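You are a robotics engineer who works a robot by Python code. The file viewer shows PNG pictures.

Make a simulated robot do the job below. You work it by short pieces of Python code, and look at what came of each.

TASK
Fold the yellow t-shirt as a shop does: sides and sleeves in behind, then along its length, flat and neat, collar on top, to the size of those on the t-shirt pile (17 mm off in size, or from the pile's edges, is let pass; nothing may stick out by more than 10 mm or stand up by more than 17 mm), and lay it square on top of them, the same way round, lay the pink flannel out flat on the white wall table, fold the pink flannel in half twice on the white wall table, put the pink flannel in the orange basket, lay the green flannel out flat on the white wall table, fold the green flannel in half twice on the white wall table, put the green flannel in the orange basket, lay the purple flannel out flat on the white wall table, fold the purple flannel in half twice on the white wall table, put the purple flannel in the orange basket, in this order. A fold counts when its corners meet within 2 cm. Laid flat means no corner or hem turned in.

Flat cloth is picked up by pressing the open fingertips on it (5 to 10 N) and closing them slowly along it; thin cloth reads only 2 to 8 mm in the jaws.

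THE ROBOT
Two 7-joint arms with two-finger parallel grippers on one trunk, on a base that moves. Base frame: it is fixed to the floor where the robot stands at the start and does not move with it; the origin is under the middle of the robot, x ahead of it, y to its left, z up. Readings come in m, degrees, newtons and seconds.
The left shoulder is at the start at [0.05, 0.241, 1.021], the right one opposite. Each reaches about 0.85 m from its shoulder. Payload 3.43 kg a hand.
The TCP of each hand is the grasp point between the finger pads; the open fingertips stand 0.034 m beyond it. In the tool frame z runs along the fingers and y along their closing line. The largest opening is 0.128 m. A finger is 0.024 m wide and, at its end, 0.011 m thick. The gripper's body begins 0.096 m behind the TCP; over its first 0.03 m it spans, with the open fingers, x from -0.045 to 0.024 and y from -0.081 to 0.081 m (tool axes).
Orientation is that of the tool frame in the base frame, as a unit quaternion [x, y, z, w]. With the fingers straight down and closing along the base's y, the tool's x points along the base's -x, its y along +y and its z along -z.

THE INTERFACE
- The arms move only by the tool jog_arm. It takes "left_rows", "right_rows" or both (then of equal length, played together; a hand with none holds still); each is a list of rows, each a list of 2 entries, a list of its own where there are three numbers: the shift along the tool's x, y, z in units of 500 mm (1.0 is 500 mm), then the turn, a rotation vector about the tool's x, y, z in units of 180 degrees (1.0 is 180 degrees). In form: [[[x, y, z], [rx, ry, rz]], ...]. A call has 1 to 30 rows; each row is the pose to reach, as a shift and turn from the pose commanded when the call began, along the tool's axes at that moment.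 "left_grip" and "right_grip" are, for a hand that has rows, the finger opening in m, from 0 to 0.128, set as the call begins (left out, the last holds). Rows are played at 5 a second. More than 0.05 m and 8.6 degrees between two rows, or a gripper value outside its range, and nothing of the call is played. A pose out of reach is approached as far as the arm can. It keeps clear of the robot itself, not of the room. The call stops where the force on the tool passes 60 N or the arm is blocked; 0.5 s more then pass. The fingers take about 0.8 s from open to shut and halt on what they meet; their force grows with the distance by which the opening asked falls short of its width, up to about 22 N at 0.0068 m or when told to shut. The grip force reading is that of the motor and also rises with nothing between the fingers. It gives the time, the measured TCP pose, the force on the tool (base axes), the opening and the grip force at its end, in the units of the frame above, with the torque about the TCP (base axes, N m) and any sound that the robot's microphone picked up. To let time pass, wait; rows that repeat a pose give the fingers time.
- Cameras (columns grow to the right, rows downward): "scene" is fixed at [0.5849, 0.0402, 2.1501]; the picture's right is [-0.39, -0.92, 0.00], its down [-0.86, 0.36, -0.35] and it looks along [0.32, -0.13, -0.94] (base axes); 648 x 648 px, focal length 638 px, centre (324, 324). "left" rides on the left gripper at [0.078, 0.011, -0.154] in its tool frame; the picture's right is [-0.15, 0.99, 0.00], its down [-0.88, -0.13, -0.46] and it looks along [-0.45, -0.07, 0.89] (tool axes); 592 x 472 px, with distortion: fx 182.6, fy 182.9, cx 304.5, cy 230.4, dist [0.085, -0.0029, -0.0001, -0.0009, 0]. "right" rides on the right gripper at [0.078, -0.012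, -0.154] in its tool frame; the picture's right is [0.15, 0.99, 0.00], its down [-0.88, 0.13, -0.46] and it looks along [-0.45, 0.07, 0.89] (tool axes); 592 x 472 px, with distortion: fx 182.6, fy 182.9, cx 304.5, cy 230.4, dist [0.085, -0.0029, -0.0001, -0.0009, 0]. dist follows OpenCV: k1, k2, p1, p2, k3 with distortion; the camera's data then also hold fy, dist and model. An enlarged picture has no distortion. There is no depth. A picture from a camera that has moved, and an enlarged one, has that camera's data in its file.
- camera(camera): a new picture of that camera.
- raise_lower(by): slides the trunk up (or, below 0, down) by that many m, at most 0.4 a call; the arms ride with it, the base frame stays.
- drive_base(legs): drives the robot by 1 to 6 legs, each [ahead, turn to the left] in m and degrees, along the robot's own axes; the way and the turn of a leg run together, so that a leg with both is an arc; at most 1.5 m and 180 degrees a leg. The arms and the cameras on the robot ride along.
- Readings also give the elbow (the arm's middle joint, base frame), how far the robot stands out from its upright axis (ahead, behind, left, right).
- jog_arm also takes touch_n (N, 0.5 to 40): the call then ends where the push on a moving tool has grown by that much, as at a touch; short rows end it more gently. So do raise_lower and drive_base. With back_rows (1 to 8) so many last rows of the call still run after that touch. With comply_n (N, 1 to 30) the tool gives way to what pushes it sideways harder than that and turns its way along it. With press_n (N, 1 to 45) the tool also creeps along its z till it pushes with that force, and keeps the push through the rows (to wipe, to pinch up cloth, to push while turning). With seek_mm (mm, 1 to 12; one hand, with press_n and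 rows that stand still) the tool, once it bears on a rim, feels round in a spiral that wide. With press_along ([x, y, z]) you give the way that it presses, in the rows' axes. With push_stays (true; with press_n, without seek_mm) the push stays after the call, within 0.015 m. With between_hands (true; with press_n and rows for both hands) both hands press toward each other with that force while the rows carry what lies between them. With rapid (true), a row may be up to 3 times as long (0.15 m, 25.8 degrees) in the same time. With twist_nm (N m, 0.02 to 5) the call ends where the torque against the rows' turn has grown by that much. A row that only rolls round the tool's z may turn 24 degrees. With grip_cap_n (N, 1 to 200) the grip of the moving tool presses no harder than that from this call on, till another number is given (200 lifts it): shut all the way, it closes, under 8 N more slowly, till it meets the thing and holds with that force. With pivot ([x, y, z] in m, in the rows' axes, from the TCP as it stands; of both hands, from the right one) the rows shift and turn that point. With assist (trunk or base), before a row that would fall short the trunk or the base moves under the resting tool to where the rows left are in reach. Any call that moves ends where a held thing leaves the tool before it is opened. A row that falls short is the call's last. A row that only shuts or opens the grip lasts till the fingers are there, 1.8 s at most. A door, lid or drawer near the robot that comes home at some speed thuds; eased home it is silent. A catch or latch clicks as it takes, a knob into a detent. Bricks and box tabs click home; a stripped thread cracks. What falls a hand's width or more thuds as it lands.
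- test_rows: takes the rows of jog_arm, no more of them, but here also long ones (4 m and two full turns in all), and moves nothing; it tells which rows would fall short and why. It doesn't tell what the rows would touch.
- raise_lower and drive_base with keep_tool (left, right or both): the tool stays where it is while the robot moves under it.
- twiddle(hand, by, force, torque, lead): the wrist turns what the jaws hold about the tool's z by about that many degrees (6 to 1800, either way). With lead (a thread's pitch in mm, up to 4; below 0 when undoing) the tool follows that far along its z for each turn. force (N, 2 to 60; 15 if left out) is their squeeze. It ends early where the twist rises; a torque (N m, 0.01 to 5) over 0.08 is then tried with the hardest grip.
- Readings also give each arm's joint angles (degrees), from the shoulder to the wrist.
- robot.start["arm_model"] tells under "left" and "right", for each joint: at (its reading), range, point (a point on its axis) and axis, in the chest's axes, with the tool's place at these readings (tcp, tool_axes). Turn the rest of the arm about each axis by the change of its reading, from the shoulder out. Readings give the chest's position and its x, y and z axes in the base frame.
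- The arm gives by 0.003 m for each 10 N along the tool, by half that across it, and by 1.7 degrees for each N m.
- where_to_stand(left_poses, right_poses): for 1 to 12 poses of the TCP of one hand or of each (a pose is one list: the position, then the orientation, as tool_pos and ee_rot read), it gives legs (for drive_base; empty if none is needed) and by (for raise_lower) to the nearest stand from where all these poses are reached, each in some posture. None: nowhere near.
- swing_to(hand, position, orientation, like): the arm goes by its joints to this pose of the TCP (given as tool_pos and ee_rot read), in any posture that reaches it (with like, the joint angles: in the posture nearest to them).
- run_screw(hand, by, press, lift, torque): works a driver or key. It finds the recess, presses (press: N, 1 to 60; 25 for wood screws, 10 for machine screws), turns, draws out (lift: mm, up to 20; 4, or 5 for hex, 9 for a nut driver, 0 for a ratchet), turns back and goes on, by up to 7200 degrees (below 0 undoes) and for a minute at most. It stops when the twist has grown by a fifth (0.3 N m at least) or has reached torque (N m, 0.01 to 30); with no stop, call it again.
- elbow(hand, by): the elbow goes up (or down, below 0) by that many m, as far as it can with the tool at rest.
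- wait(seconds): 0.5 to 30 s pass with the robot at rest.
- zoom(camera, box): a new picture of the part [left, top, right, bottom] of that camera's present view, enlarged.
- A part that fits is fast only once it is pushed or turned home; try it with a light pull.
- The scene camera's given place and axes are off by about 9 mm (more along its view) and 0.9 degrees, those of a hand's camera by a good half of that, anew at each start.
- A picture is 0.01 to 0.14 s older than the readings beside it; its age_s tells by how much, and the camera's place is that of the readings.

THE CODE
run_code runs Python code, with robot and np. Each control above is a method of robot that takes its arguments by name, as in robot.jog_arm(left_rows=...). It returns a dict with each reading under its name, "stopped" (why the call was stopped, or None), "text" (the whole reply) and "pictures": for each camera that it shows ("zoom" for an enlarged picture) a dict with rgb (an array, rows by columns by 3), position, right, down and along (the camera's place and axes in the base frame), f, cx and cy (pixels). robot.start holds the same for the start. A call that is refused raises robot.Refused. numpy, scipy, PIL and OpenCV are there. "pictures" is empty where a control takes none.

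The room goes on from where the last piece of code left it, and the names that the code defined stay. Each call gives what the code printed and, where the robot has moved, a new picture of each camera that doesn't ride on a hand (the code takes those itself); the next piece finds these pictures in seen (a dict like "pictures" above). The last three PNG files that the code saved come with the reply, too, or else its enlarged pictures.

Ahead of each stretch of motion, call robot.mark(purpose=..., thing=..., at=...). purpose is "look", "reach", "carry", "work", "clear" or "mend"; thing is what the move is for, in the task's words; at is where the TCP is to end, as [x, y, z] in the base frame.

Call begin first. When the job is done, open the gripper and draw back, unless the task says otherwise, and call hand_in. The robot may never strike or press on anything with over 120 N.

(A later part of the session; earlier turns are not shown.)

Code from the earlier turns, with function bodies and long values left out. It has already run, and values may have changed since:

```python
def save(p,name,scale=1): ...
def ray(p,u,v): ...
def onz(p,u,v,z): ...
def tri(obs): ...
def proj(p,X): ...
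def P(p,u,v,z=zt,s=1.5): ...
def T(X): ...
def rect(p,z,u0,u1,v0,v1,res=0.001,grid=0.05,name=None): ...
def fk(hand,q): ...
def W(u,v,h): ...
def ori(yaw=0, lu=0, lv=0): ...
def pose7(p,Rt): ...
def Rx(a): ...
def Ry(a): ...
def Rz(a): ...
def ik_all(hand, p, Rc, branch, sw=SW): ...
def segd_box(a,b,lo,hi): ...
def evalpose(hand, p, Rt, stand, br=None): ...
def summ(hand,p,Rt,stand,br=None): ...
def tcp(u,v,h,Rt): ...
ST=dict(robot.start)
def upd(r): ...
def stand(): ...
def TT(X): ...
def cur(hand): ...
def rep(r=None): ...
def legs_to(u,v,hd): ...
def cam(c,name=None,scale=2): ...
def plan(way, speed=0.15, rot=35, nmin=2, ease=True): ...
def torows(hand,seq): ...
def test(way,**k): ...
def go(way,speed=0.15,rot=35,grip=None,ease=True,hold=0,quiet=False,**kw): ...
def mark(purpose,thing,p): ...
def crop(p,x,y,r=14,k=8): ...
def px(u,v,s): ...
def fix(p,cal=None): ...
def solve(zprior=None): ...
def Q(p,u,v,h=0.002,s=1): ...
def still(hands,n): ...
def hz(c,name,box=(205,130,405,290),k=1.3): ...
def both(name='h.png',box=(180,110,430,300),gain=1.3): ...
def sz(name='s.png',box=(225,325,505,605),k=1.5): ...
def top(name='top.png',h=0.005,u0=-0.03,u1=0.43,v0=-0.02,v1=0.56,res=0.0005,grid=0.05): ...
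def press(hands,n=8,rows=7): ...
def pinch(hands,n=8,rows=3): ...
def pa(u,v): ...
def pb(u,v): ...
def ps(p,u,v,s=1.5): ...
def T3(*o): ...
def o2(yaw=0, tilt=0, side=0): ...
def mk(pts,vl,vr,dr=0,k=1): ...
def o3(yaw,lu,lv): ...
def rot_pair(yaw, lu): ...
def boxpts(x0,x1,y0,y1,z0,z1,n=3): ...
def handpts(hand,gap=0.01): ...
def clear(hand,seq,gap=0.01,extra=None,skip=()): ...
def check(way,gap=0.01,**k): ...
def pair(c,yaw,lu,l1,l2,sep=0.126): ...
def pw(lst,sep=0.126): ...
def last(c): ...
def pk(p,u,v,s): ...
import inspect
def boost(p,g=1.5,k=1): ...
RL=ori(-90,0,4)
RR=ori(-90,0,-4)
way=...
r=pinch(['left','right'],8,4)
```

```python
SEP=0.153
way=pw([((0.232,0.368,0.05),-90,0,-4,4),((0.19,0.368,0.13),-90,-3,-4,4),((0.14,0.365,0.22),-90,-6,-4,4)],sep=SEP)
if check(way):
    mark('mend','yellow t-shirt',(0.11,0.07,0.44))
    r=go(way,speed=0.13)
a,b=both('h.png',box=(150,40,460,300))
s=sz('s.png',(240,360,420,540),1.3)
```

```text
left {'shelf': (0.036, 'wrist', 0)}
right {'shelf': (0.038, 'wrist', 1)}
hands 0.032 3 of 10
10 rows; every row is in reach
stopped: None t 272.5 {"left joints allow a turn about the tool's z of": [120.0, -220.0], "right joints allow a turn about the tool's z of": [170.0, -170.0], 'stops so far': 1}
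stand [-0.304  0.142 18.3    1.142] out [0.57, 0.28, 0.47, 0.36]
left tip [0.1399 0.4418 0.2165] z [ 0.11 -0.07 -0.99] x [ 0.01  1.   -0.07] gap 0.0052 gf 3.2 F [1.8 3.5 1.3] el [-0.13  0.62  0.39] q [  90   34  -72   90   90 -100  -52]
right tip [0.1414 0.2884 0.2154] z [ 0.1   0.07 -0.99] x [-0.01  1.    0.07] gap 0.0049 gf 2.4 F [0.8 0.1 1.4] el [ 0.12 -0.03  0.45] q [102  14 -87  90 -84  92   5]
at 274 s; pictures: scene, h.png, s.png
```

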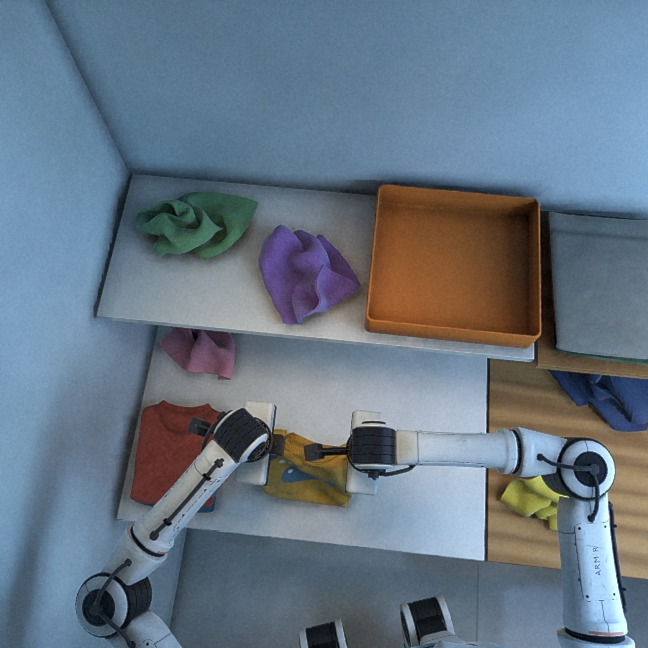

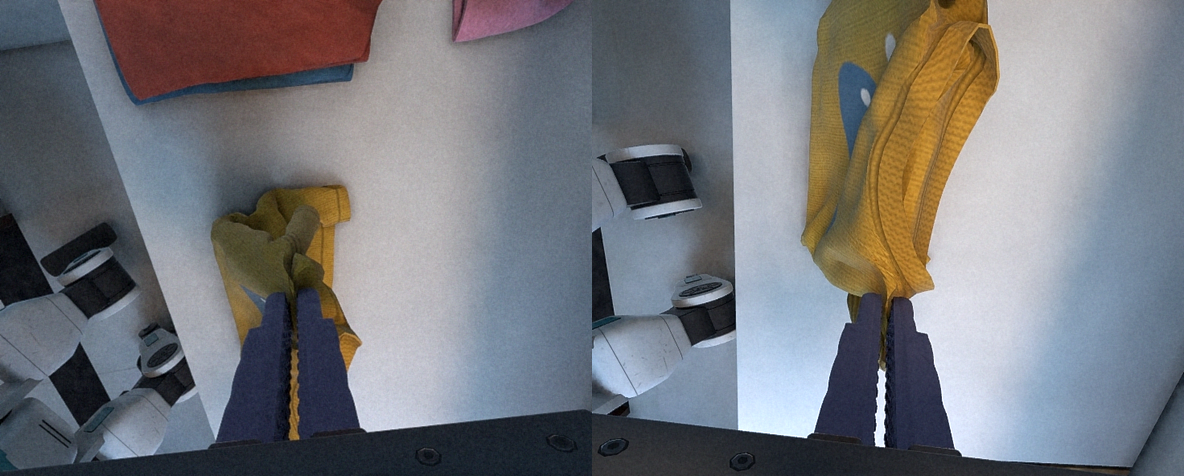

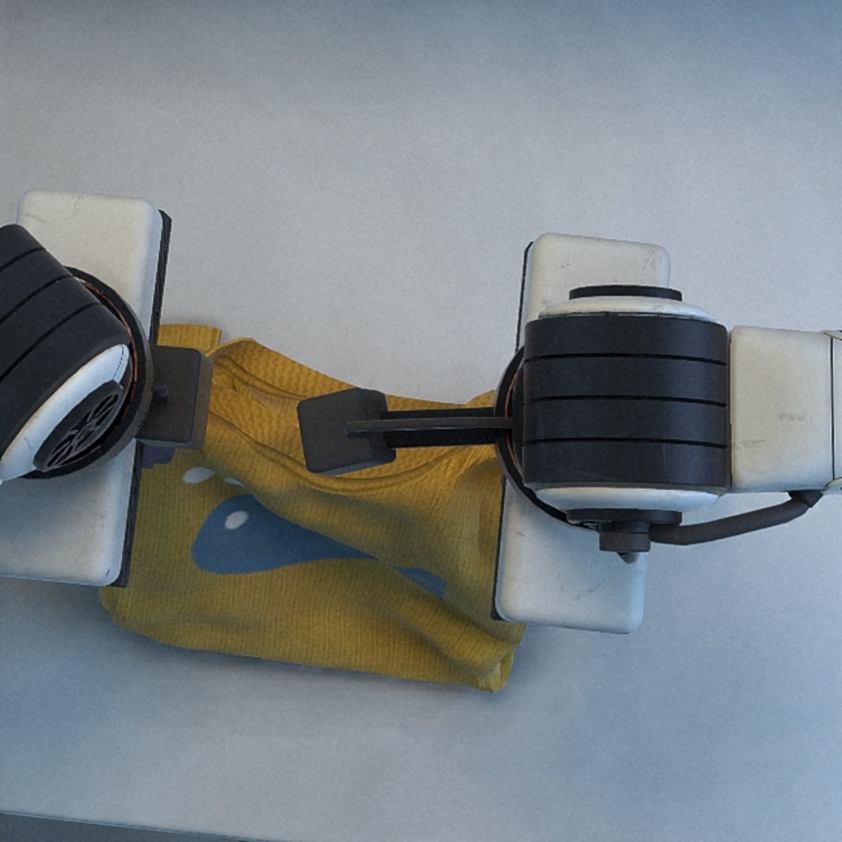

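```python
def pr(c,yaw,ll,lr,sep):
    d=Rz(np.radians(yaw))@[sep/2,0,0]
    return (np.array(c)-d,ori(yaw,*ll)),(np.array(c)+d,ori(yaw,*lr))
def pws(lst,sep):
    o=[pr(*x,sep) for x in lst];return {'left':[x[0] for x in o],'right':[x[1] for x in o]}
print(np.round(ori(-90,-10,5)[:,2],2),np.round(ori(0,-10,5)[:,2],2))
up=[((0.12,0.35,0.33),-85,(-10,2),(-8,-6)),((0.11,0.31,0.42),-68,(-16,0),(-10,-6)),((0.11,0.23,0.445),-45,(-20,2),(-10,-2)),((0.115,0.14,0.445),-22,(-22,6),(-10,2)),((0.115,0.06,0.44),0,(-22,8),(-10,4))]
down=[((0.115,0.06,0.41),0,(-22,8),(-10,4)),((0.115,0.13,0.385),0,(-22,4),(-10,0)),((0.115,0.3,0.22),0,(-16,-4),(-8,-10)),((0.115,0.47,0.02),0,(-12,-10),(-6,-18))]
check(pws(up,SEP));check(pws(up+down,SEP))
```

```text
[ 0.17 -0.09 -0.98] [ 0.17 -0.09 -0.98]
left {}
right {}
hands 0.031 6 of 21
21 rows; every row is in reach
left {}
right {}
hands 0.024 40 of 41
41 rows; every row is in reach
at 274 s; pictures: scene
```

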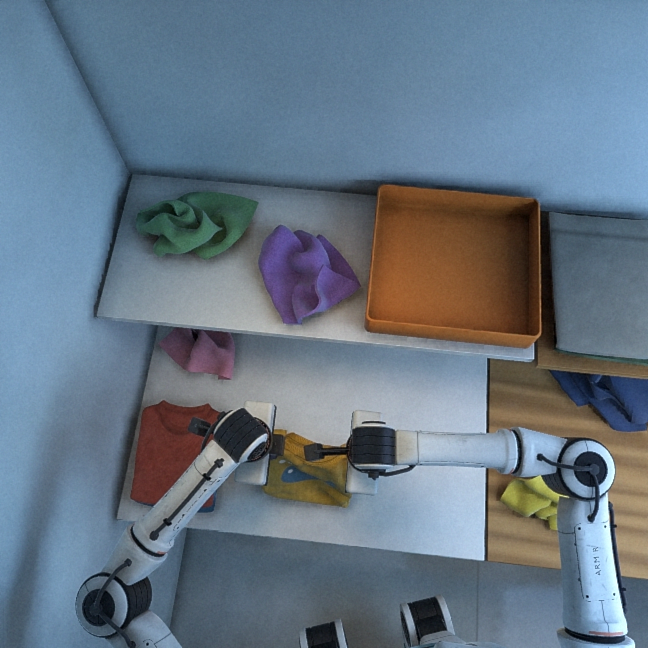

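```python
r=go(pws(up,SEP),speed=0.15,rot=35,hold=2)
a,b=both('h.png',box=(150,40,460,300))
s=sz('s.png',(330,360,570,600),1.3)
```

```text
stopped: None t 279.1 {'left_mean force': [1.77, 1.36, 0.22], 'right_mean force': [1.18, 2.2, 1.05], "left joints allow a turn about the tool's z of": [140.0, 0.0], "right joints allow a turn about the tool's z of": [300.0, -60.0], 'stops so far': 1}
stand [-0.304  0.142 18.3    1.142] out [0.47, 0.28, 0.3, 0.48]
left tip [0.0392 0.0598 0.439 ] z [ 0.37 -0.14 -0.92] x [-0.93  0.01 -0.37] gap 0.0034 gf 21.9 F [ 0.7  1.6 -0.6] el [-0.13  0.38  0.62] q [141  -9 -79  78 120 -87  75]
right tip [0.1905 0.06   0.4401] z [ 0.18 -0.07 -0.98] x [-0.98 -0.   -0.18] gap 0.0034 gf 21.7 F [0.2 2.7 1.2] el [ 0.02 -0.17  0.6 ] q [ 146   35 -111   85  -58  107 -116]
at 282 s; pictures: scene, h.png, s.png
```

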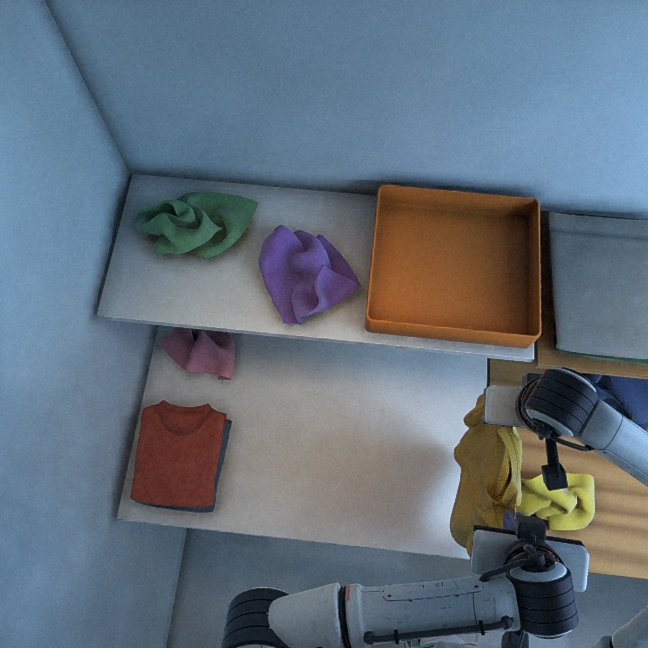

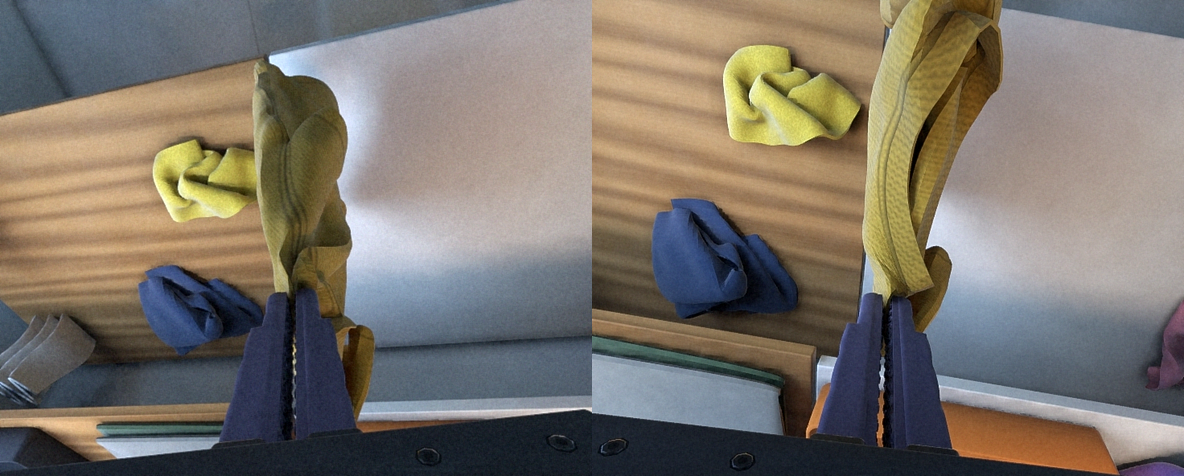

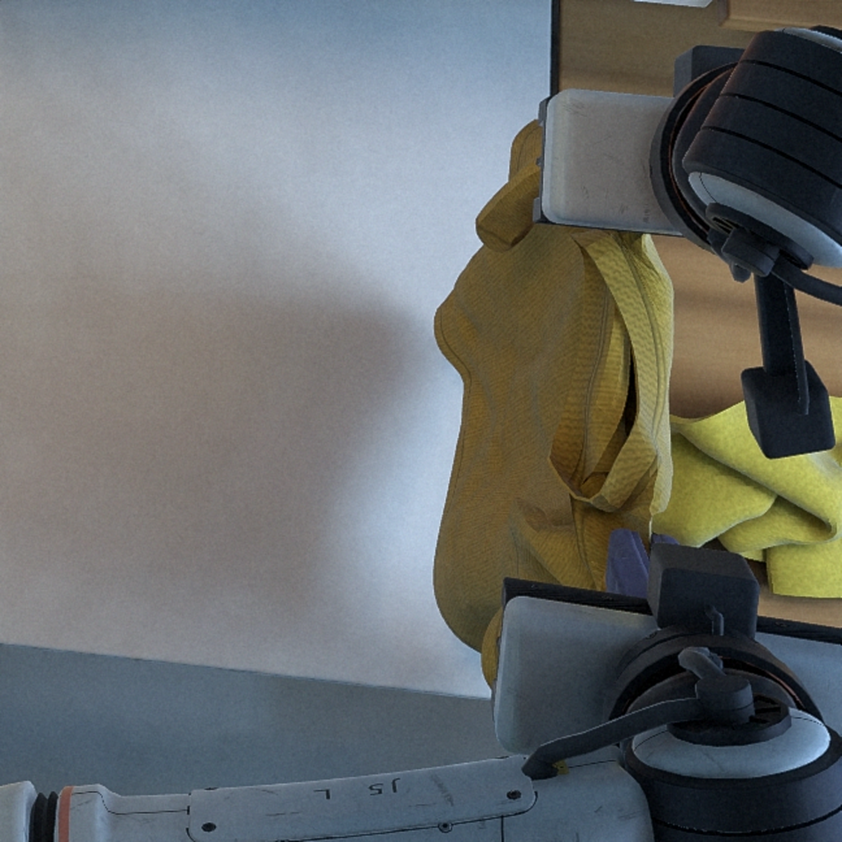

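```python
down=[((0.12,0.065,0.415),0,(-20,8),(-10,4)),((0.125,0.135,0.385),0,(-20,4),(-10,0)),((0.14,0.30,0.22),0,(-16,-4),(-10,-10)),((0.16,0.43,0.075),0,(-12,-10),(-10,-18)),((0.165,0.47,0.035),0,(-12,-10),(-10,-20))]
if check(pws(down,SEP)):
    mark('mend','yellow t-shirt',(0.165,0.47,0.035))
    r=go(pws(down,SEP),speed=0.13)
a,b=both('h.png',box=(100,20,480,320))
p,_=top('top.png',0.005,-0.06,0.43,-0.04,0.58,res=0.0006)
```

```text
left {}
right {}
hands 0.01 21 of 22
22 rows; every row is in reach
stopped: None t 287.6 {"left joints allow a turn about the tool's z of": [240.0, -110.0], "right joints allow a turn about the tool's z of": [230.0, -60.0], 'stops so far': 1}
stand [-0.304  0.142 18.3    1.144] out [0.63, 0.28, 0.47, 0.3]
left tip [0.0857 0.4698 0.0352] z [ 0.2   0.17 -0.96] x [-0.98 -0.   -0.21] gap 0.0034 gf 21.7 F [-0.4 -0.7  1.3] el [-0.14  0.62  0.44] q [ 105   34 -126  111   75  -63   64]
right tip [0.2417 0.4693 0.0351] z [ 0.16  0.34 -0.93] x [-0.99  0.   -0.17] gap 0.0034 gf 21.7 F [-1.3  1.2  0.8] el [0.07 0.12 0.36] q [  87  -15 -114   36  -74   52 -114]
at 288 s; pictures: scene, h.png, top.png
```

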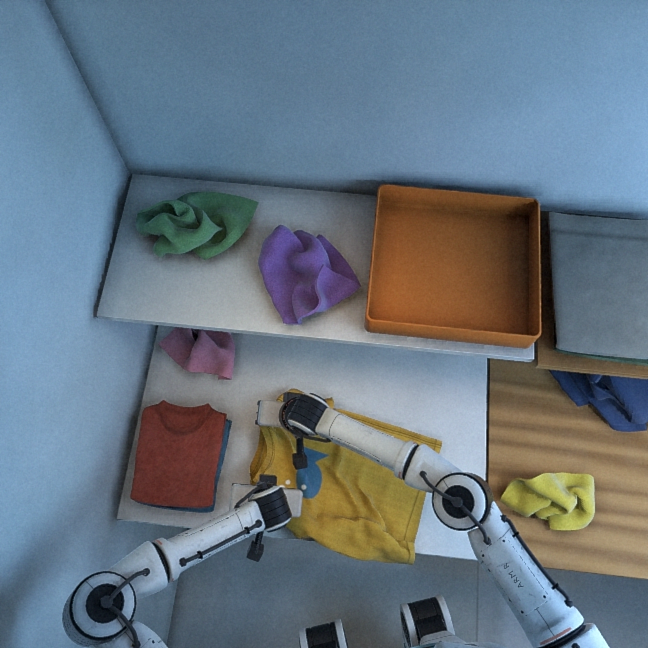

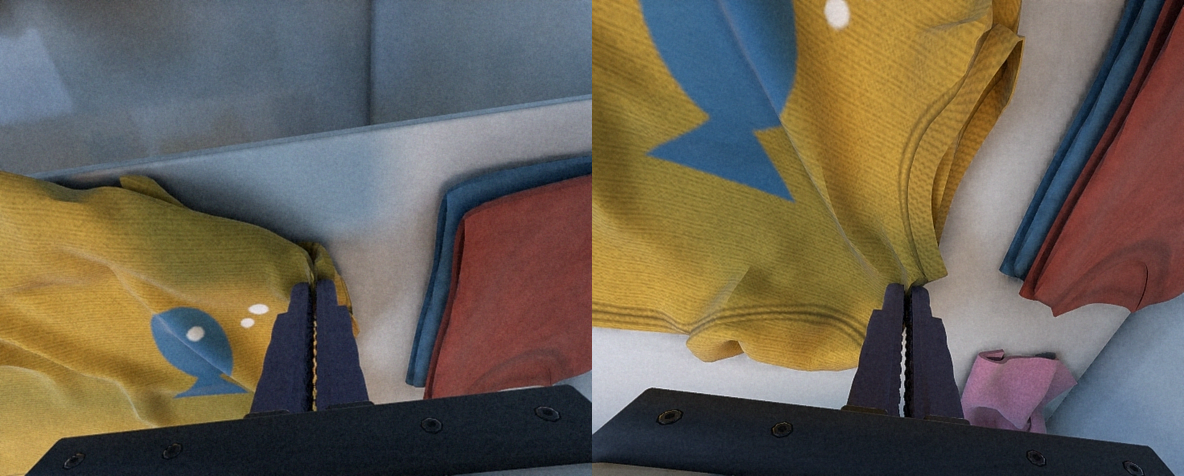

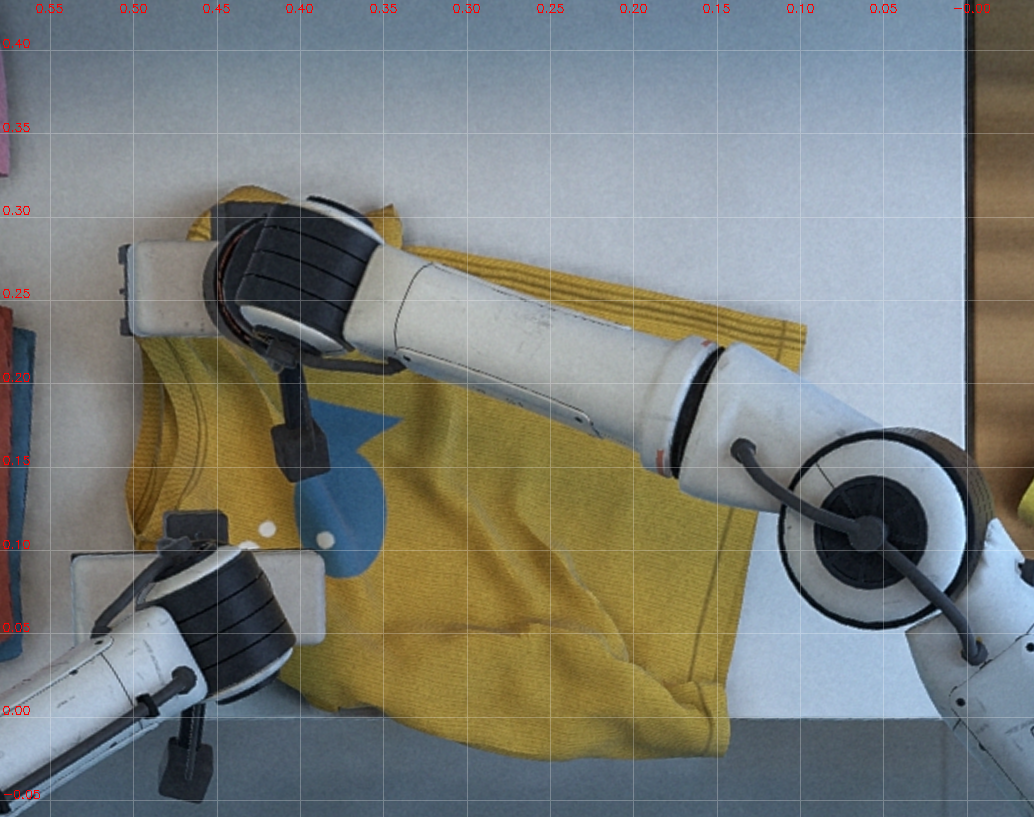

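```python
w=pws([((0.17,0.483,0.016),0,(-14,-10),(-8,-20))],SEP)
r=go(w,speed=0.06,quiet=True)
r=go(pws([((0.17,0.49,0.018),0,(-14,-10),(-8,-20))],SEP),speed=0.02,grip={'left':0.042,'right':0.042},hold=2,quiet=True)
way={'left':[((0.09,0.49,0.06),ori(0,-14,-10)),((0.05,0.53,0.13),ori(-40,-12,0)),((0.03,0.56,0.16),ori(-80,-10,0))],
     'right':[((0.245,0.485,0.06),ori(0,-8,-20)),((0.22,0.33,0.15),ori(-40,-8,-10)),((0.2,0.10,0.16),ori(-75,-8,-8))]}
if check(way,gap=0.042):
    mark('mend','yellow t-shirt',(0.2,0.1,0.16))
    r=go(way,speed=0.2,rot=50)
print(legs_to(-0.352,0.128,0))
```

```text
left {}
right {'shelf': (0.035, 'body', 8)}
hands 0.018 0 of 18
18 rows; right hand would fall short: row 1, 2, 3 (row 1: the arm would meet the robot's body; short by 0.008 m and 0.0 degrees; another posture of the arm reaches the last pose; with assist the robot looks for a place from which the rows are in reach)
[[0, -181.97087835749863], [0.05005321343557255, 0], [0, 163.6707257885916]]
at 291 s; pictures: scene
```

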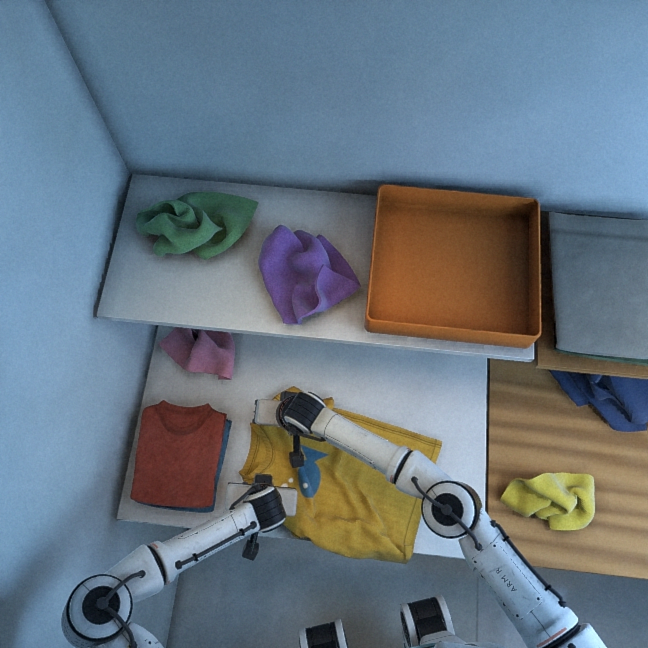

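```python
rep(ST)
way={'left':[((0.085,0.495,0.06),ori(0,-18,-8)),((0.05,0.53,0.13),ori(-35,-14,0)),((0.03,0.56,0.16),ori(-80,-10,0))],
     'right':[((0.243,0.475,0.06),ori(0,-7,-20)),((0.21,0.31,0.14),ori(-35,-8,-12)),((0.19,0.10,0.16),ori(-75,-8,-8))]}
ok=check(way,gap=0.042)
```

```text
stopped: None t 290.7 {'stops so far': 1, 'stopped in leg 1': "the robot was blocked (the scanner: something stands in an arm's way); the commanded pose is now the measured one", "left joints allow a turn about the tool's z of": [240.0, -120.0], "right joints allow a turn about the tool's z of": [0.0, -50.0], 'left_mean force': [1.77, 1.36, 0.22], 'right_mean force': [1.18, 2.2, 1.05], 'stopped in row 4 (right hand)': 'the held thing left the tool; the commanded pose is now the measured one', 'right hand out of reach, approached as far as the arm can': "row 2 (row 2: the arm would meet the robot's body; short by 0.003 m and 0.0 degrees)"}
stand [-0.304  0.142 18.3    1.143] out [0.64, 0.28, 0.48, 0.3]
left tip [0.0916 0.4803 0.0213] z [ 0.22  0.18 -0.96] x [-0.97 -0.   -0.23] gap 0.0425 gf 0.0 F [-0.2  0.4  1.3] el [-0.14  0.63  0.42] q [ 101   36 -124  110   70  -63   63]
right tip [0.2432 0.4754 0.0276] z [ 0.15  0.34 -0.93] x [-0.99  0.   -0.16] gap 0.0425 gf 0.1 F [-0.8  2.   0.3] el [0.06 0.13 0.35] q [  84  -18 -113   28  -73   54 -118]
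left {}
right {'shelf': (0.049, 'body', 9)}
hands 0.019 0 of 17
17 rows; every row is in reach
at 291 s; pictures: scene
```

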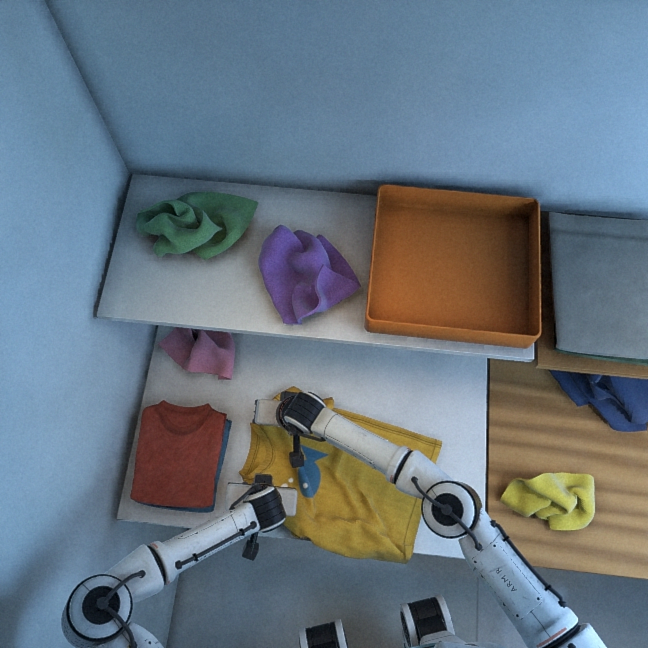

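```python
mark('mend','yellow t-shirt',(0.19,0.1,0.16))
r=go(way,speed=0.2,rot=50)
a,b=both('h.png',box=(60,20,540,400))
p,_=top('top.png',0.005,-0.06,0.40,0.02,0.58,res=0.00055)
```

```text
stopped: None t 293.9 {"left joints allow a turn about the tool's z of": [120.0, -220.0], "right joints allow a turn about the tool's z of": [200.0, -140.0], 'stops so far': 1}
stand [-0.304  0.142 18.3    1.143] out [0.5, 0.28, 0.58, 0.53]
left tip [0.0288 0.5605 0.1595] z [ 0.18  0.   -0.98] x [-0.18  0.98 -0.03] gap 0.0425 gf 0.2 F [0.6 3.1 1.3] el [-0.29  0.69  0.46] q [ 122   64 -120  116   96  -74  -50]
right tip [0.1905 0.0995 0.1591] z [ 0.13  0.15 -0.98] x [-0.28  0.95  0.1 ] gap 0.0425 gf 0.1 F [-1.9  1.8 -0.5] el [ 0.07 -0.22  0.5 ] q [ 125   48 -126  115  -78   64  -27]
at 294 s; pictures: scene, h.png, top.png
```

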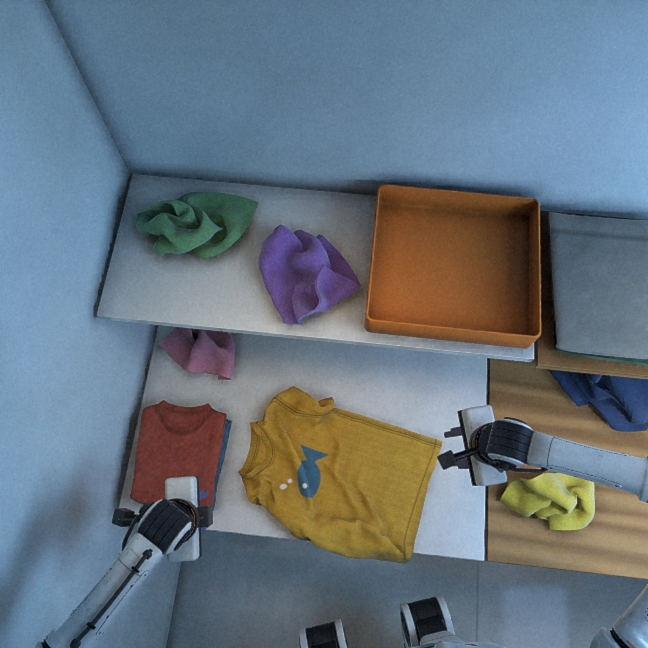

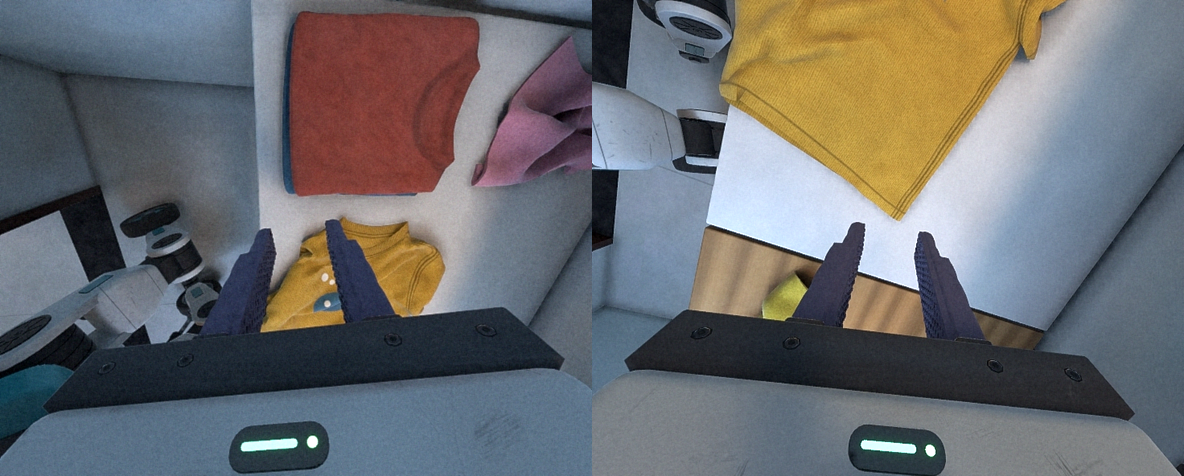

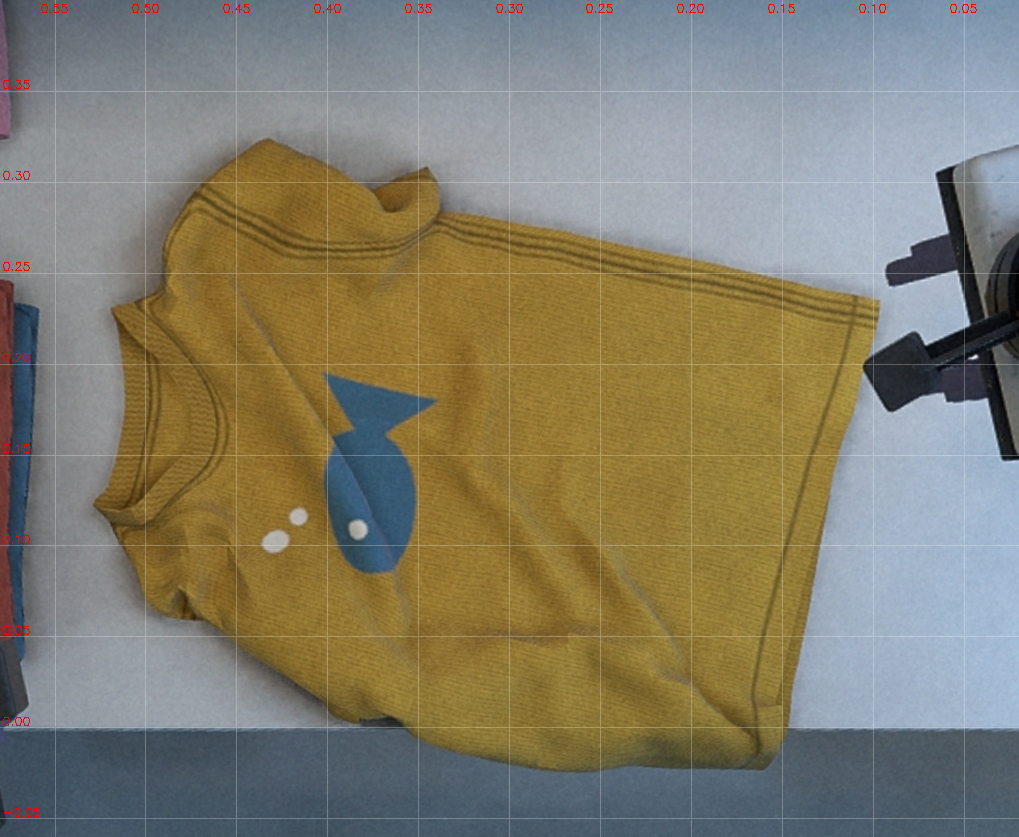

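```python
mark('mend','yellow t-shirt',(0.21,0.3,0.005))
r=upd(robot.drive_base(legs=[[-0.05,-18.3]]));rep(r)
RL=ori(-105,-2,0);RR=ori(-105,-2,0)
way={'left':[((0.22,0.465,0.07),ori(-103,-5,0)),((0.254,0.47,0.016),RL)],'right':[((0.155,0.10,0.07),ori(-103,-4,-2)),((0.168,0.133,0.014),RR)]}
if check(way,gap=0.042):
    r=go(way,speed=0.16)
    a,b=both('h.png',box=(200,120,420,300))
```

```text
stopped: None t 295.6 {'stops so far': 1}
stand [-0.355  0.138  0.2    1.143] out [0.5, 0.28, 0.58, 0.53]
left tip [0.0933 0.4253 0.1596] z [ 0.17 -0.06 -0.98] x [ 0.15  0.99 -0.03] gap 0.0425 gf 0.2 F [1.6 1.9 2.1] el [-0.17  0.65  0.46] q [ 122   64 -120  116   96  -74  -50]
right tip [ 0.1014 -0.0631  0.1593] z [ 0.17  0.09 -0.98] x [0.04 0.99 0.1 ] gap 0.0425 gf 0.0 F [-1.   3.3  1.9] el [-0.12 -0.32  0.5 ] q [ 125   47 -126  115  -78   64  -27]
left {'shelf': (0.036, 'wrist', 10)}
right {}
hands 0.197 10 of 11
11 rows; every row is in reach
stopped: None t 298.3 {"left joints allow a turn about the tool's z of": [80.0, -260.0], "right joints allow a turn about the tool's z of": [190.0, -160.0], 'stops so far': 1}
stand [-0.355  0.138  0.2    1.143] out [0.67, 0.28, 0.46, 0.3]
left tip [0.2535 0.4697 0.0152] z [ 0.03  0.   -1.  ] x [0.25 0.97 0.01] gap 0.0425 gf 0.1 F [0.9 2.1 3.9] el [-0.03  0.53  0.38] q [  91   33 -117   52  107  -68  -88]
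right tip [0.1674 0.1324 0.0139] z [ 0.03 -0.   -1.  ] x [0.26 0.97 0.  ] gap 0.0425 gf 0.0 F [-0.3  2.   1.6] el [ 0.01 -0.09  0.41] q [  97    1 -122   68  -72   63  -14]
at 298 s; pictures: scene, h.png
```

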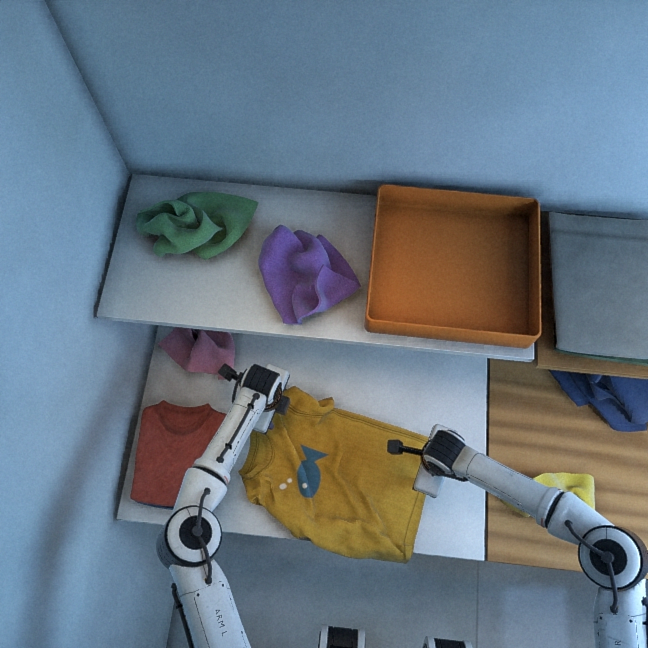

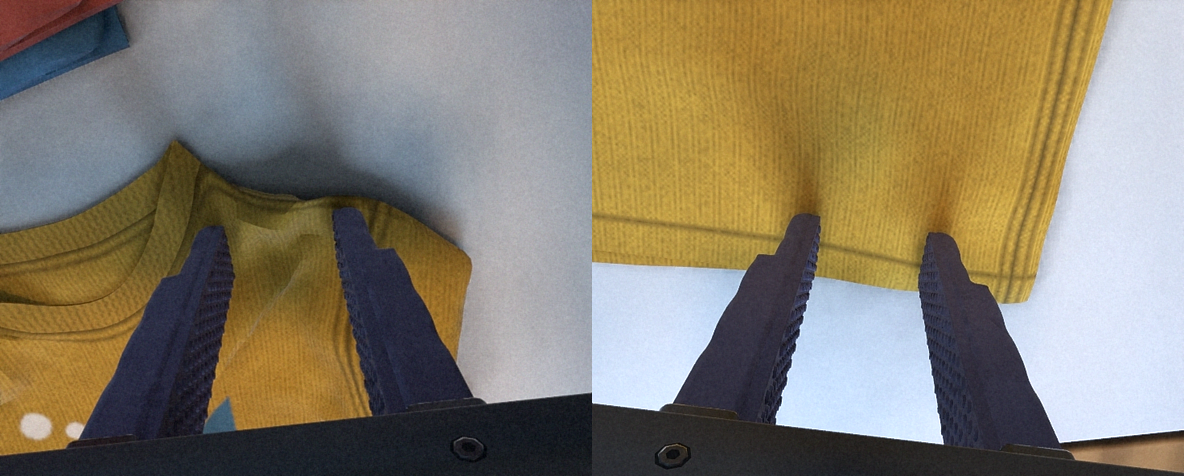

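```python
r=press(['left','right'],8,8)
r=pinch(['left','right'],8,3)
a,b=both('h.png',box=(200,120,420,300))
```

```text
stopped: None t 300.6 {'left_mean force': [2.66, 0.98, 3.65], 'right_mean force': [0.24, 1.49, 4.96], "left joints allow a turn about the tool's z of": [80.0, -260.0], "right joints allow a turn about the tool's z of": [190.0, -160.0], 'stops so far': 1}
stand [-0.355  0.138  0.2    1.143] out [0.67, 0.28, 0.46, 0.3]
left tip [0.2535 0.4694 0.0073] z [ 0.03  0.   -1.  ] x [0.25 0.97 0.01] gap 0.0425 gf 0.0 F [2.5 2.4 3.6] el [-0.03  0.53  0.38] q [  90   32 -116   52  106  -68  -88]
right tip [0.1685 0.1329 0.0057] z [ 0.03  0.   -1.  ] x [0.25 0.97 0.01] gap 0.0418 gf 0.0 F [-0.7  1.2  6.9] el [ 0.01 -0.09  0.4 ] q [  95    1 -122   66  -72   62  -15]
stopped: None t 306.2 {'left_mean force': [3.19, 2.05, 8.04], 'right_mean force': [-1.61, 0.59, 7.38], "left joints allow a turn about the tool's z of": [80.0, -260.0], "right joints allow a turn about the tool's z of": [190.0, -160.0], 'stops so far': 1}
stand [-0.355  0.138  0.2    1.143] out [0.67, 0.28, 0.46, 0.3]
left tip [0.254  0.4693 0.0055] z [ 0.04  0.   -1.  ] x [0.25 0.97 0.01] gap 0.0047 gf 5.5 F [2.  2.7 7.5] el [-0.03  0.53  0.37] q [  90   32 -116   51  106  -68  -89]
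right tip [0.1679 0.1333 0.0052] z [ 0.03  0.   -1.  ] x [0.26 0.97 0.01] gap 0.0038 gf 21.8 F [-2.3 -0.2  9.9] el [ 0.01 -0.09  0.4 ] q [  95    1 -122   66  -72   62  -15]
at 306 s; pictures: scene, h.png
```

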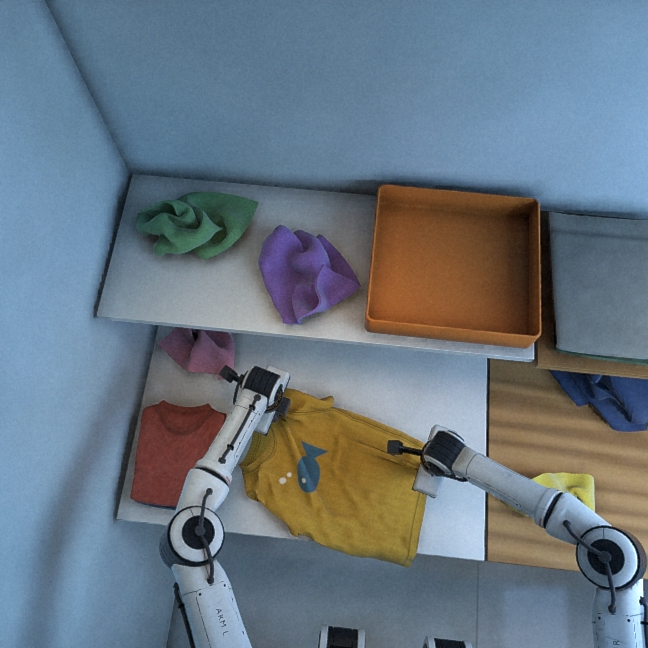

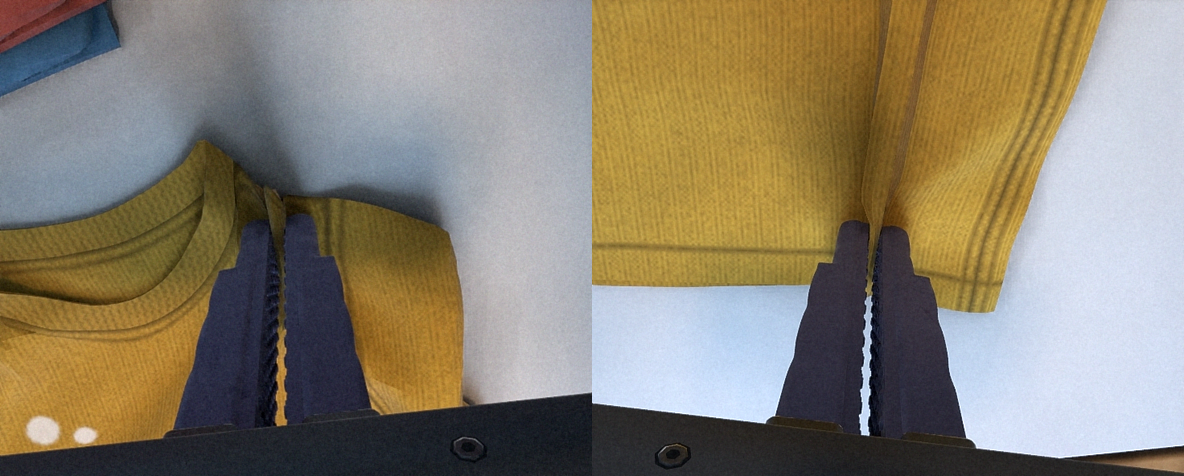

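```python
way={'left':[((0.225,0.466,0.08),ori(-101,-6,2)),((0.12,0.458,0.2),ori(-95,-10,5)),((-0.04,0.455,0.27),ori(-90,-12,6))],
     'right':[((0.165,0.115,0.08),ori(-101,-6,-2)),((0.10,0.09,0.2),ori(-95,-10,-5)),((-0.04,0.082,0.27),ori(-90,-12,-6))]}
if check(way):
    mark('mend','yellow t-shirt',(-0.04,0.27,0.27))
    r=go(way,speed=0.16,hold=3)
a,b=both('h.png',box=(120,0,500,300))
s=sz('s.png',(190,420,490,648),1.5)
```

```text
left {'shelf': (0.041, 'wrist', 0)}
right {}
hands 0.199 0 of 16
16 rows; every row is in reach
stopped: None t 310.1 {'left_mean force': [2.47, -0.29, 1.62], 'right_mean force': [0.51, 0.9, -1.4], "left joints allow a turn about the tool's z of": [130.0, -210.0], "right joints allow a turn about the tool's z of": [190.0, -180.0], 'stops so far': 1}
stand [-0.355  0.138  0.2    1.143] out [0.35, 0.28, 0.61, 0.44]
left tip [-0.0395  0.4574  0.2681] z [ 0.2  -0.11 -0.97] x [ 0.03  0.99 -0.11] gap 0.0045 gf 5.6 F [2.  0.9 1.4] el [-0.28  0.69  0.4 ] q [ 136   88 -101  134  111 -101  -42]
right tip [-0.0401  0.0827  0.2654] z [ 0.21  0.1  -0.97] x [-0.02  0.99  0.1 ] gap 0.0038 gf 21.9 F [ 0.1  0.6 -2.3] el [-0.11 -0.24  0.59] q [ 138   29 -103  129  -62   70    3]
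at 312 s; pictures: scene, h.png, s.png
```

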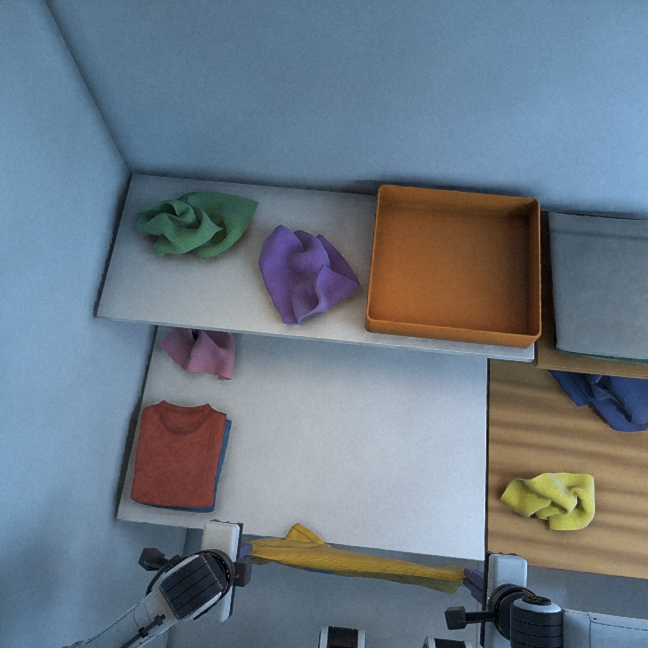

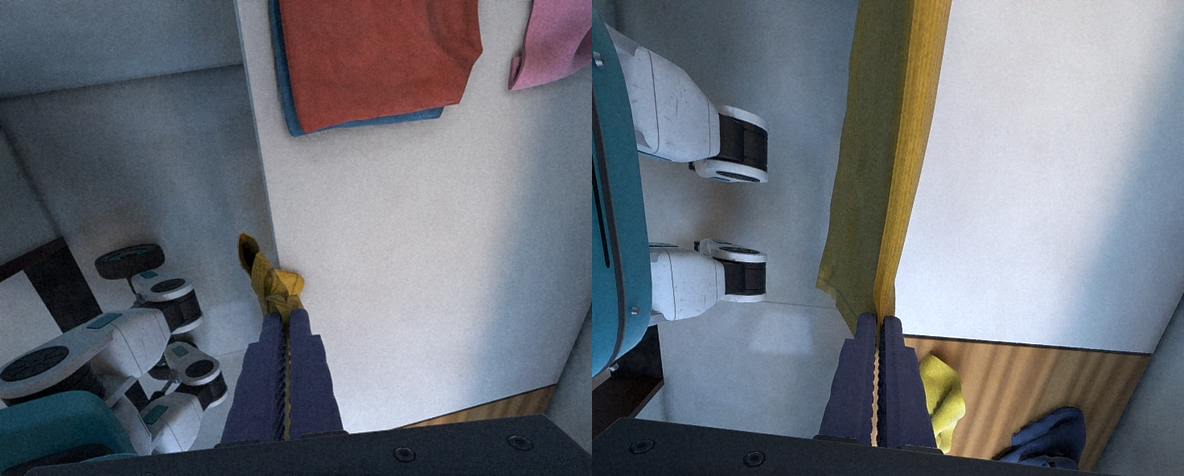

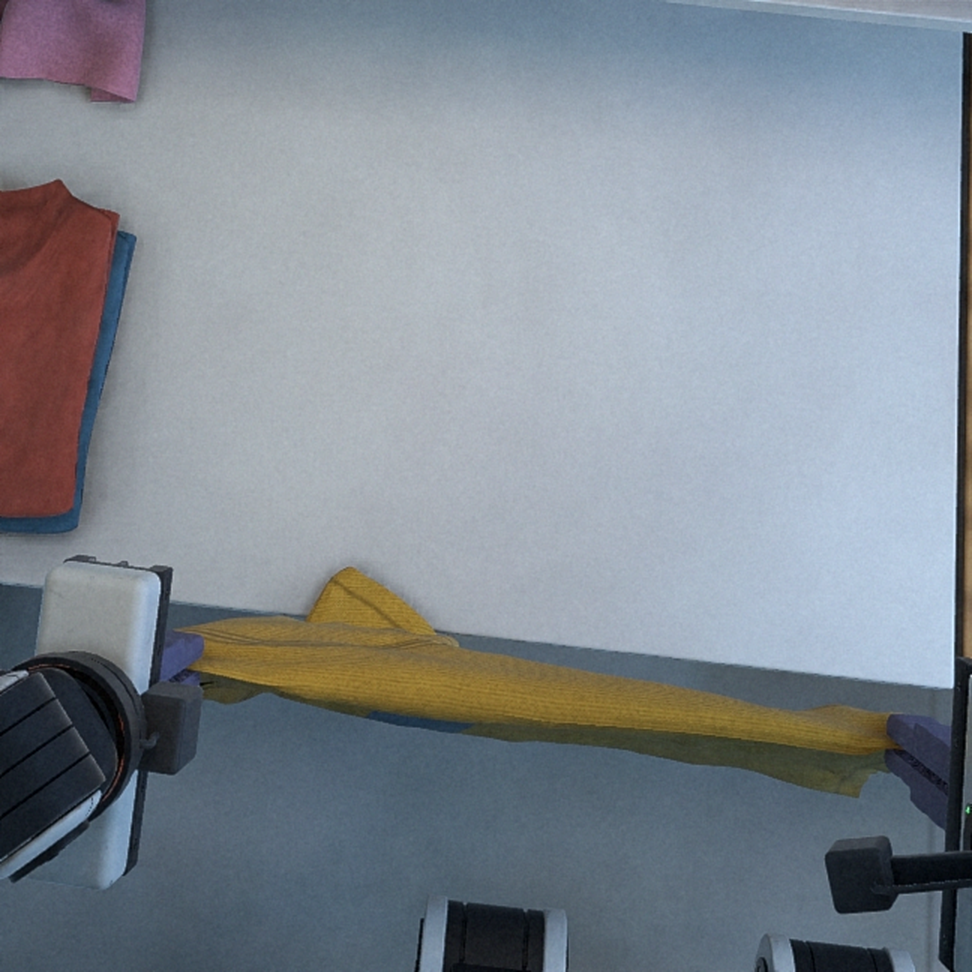

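```python
way=mk([((-0.062,0.305),-14,6),((-0.062,0.27),-12,6),((-0.03,0.2),-8,6)],0.457,0.077)
if check(way):
    mark('mend','yellow t-shirt',(0.25,0.27,0.02))
    r=go(way,speed=0.1)
s=sz('s.png',(190,420,490,648),1.5)
a,b=both('h.png',box=(120,0,500,300))
way=mk([((0.03,0.14),-6,6),((0.12,0.085),-6,5),((0.2,0.045),-8,4),((0.245,0.025),-8,4)],0.457,0.077)
check(way)
```

```text
left {}
right {}
hands 0.267 0 of 8
8 rows; every row is in reach
stopped: None t 314.5 {"left joints allow a turn about the tool's z of": [120.0, -210.0], "right joints allow a turn about the tool's z of": [220.0, -180.0], 'stops so far': 1}
stand [-0.355  0.138  0.2    1.142] out [0.37, 0.28, 0.61, 0.43]
left tip [-0.0295  0.4568  0.1998] z [ 0.14 -0.1  -0.98] x [ 0.01  0.99 -0.1 ] gap 0.0045 gf 5.5 F [1.3 0.4 2.5] el [-0.28  0.69  0.4 ] q [ 125   89 -106  135  102  -93  -43]
right tip [-0.0298  0.0776  0.1998] z [ 0.14  0.1  -0.98] x [-0.02  0.99  0.1 ] gap 0.0038 gf 21.8 F [-0.1  2.4 -1.1] el [-0.08 -0.23  0.57] q [ 131   28 -111  130  -70   63    3]
left {}
right {}
hands 0.258 10 of 13
13 rows; every row is in reach
at 316 s; pictures: scene, s.png, h.png
```

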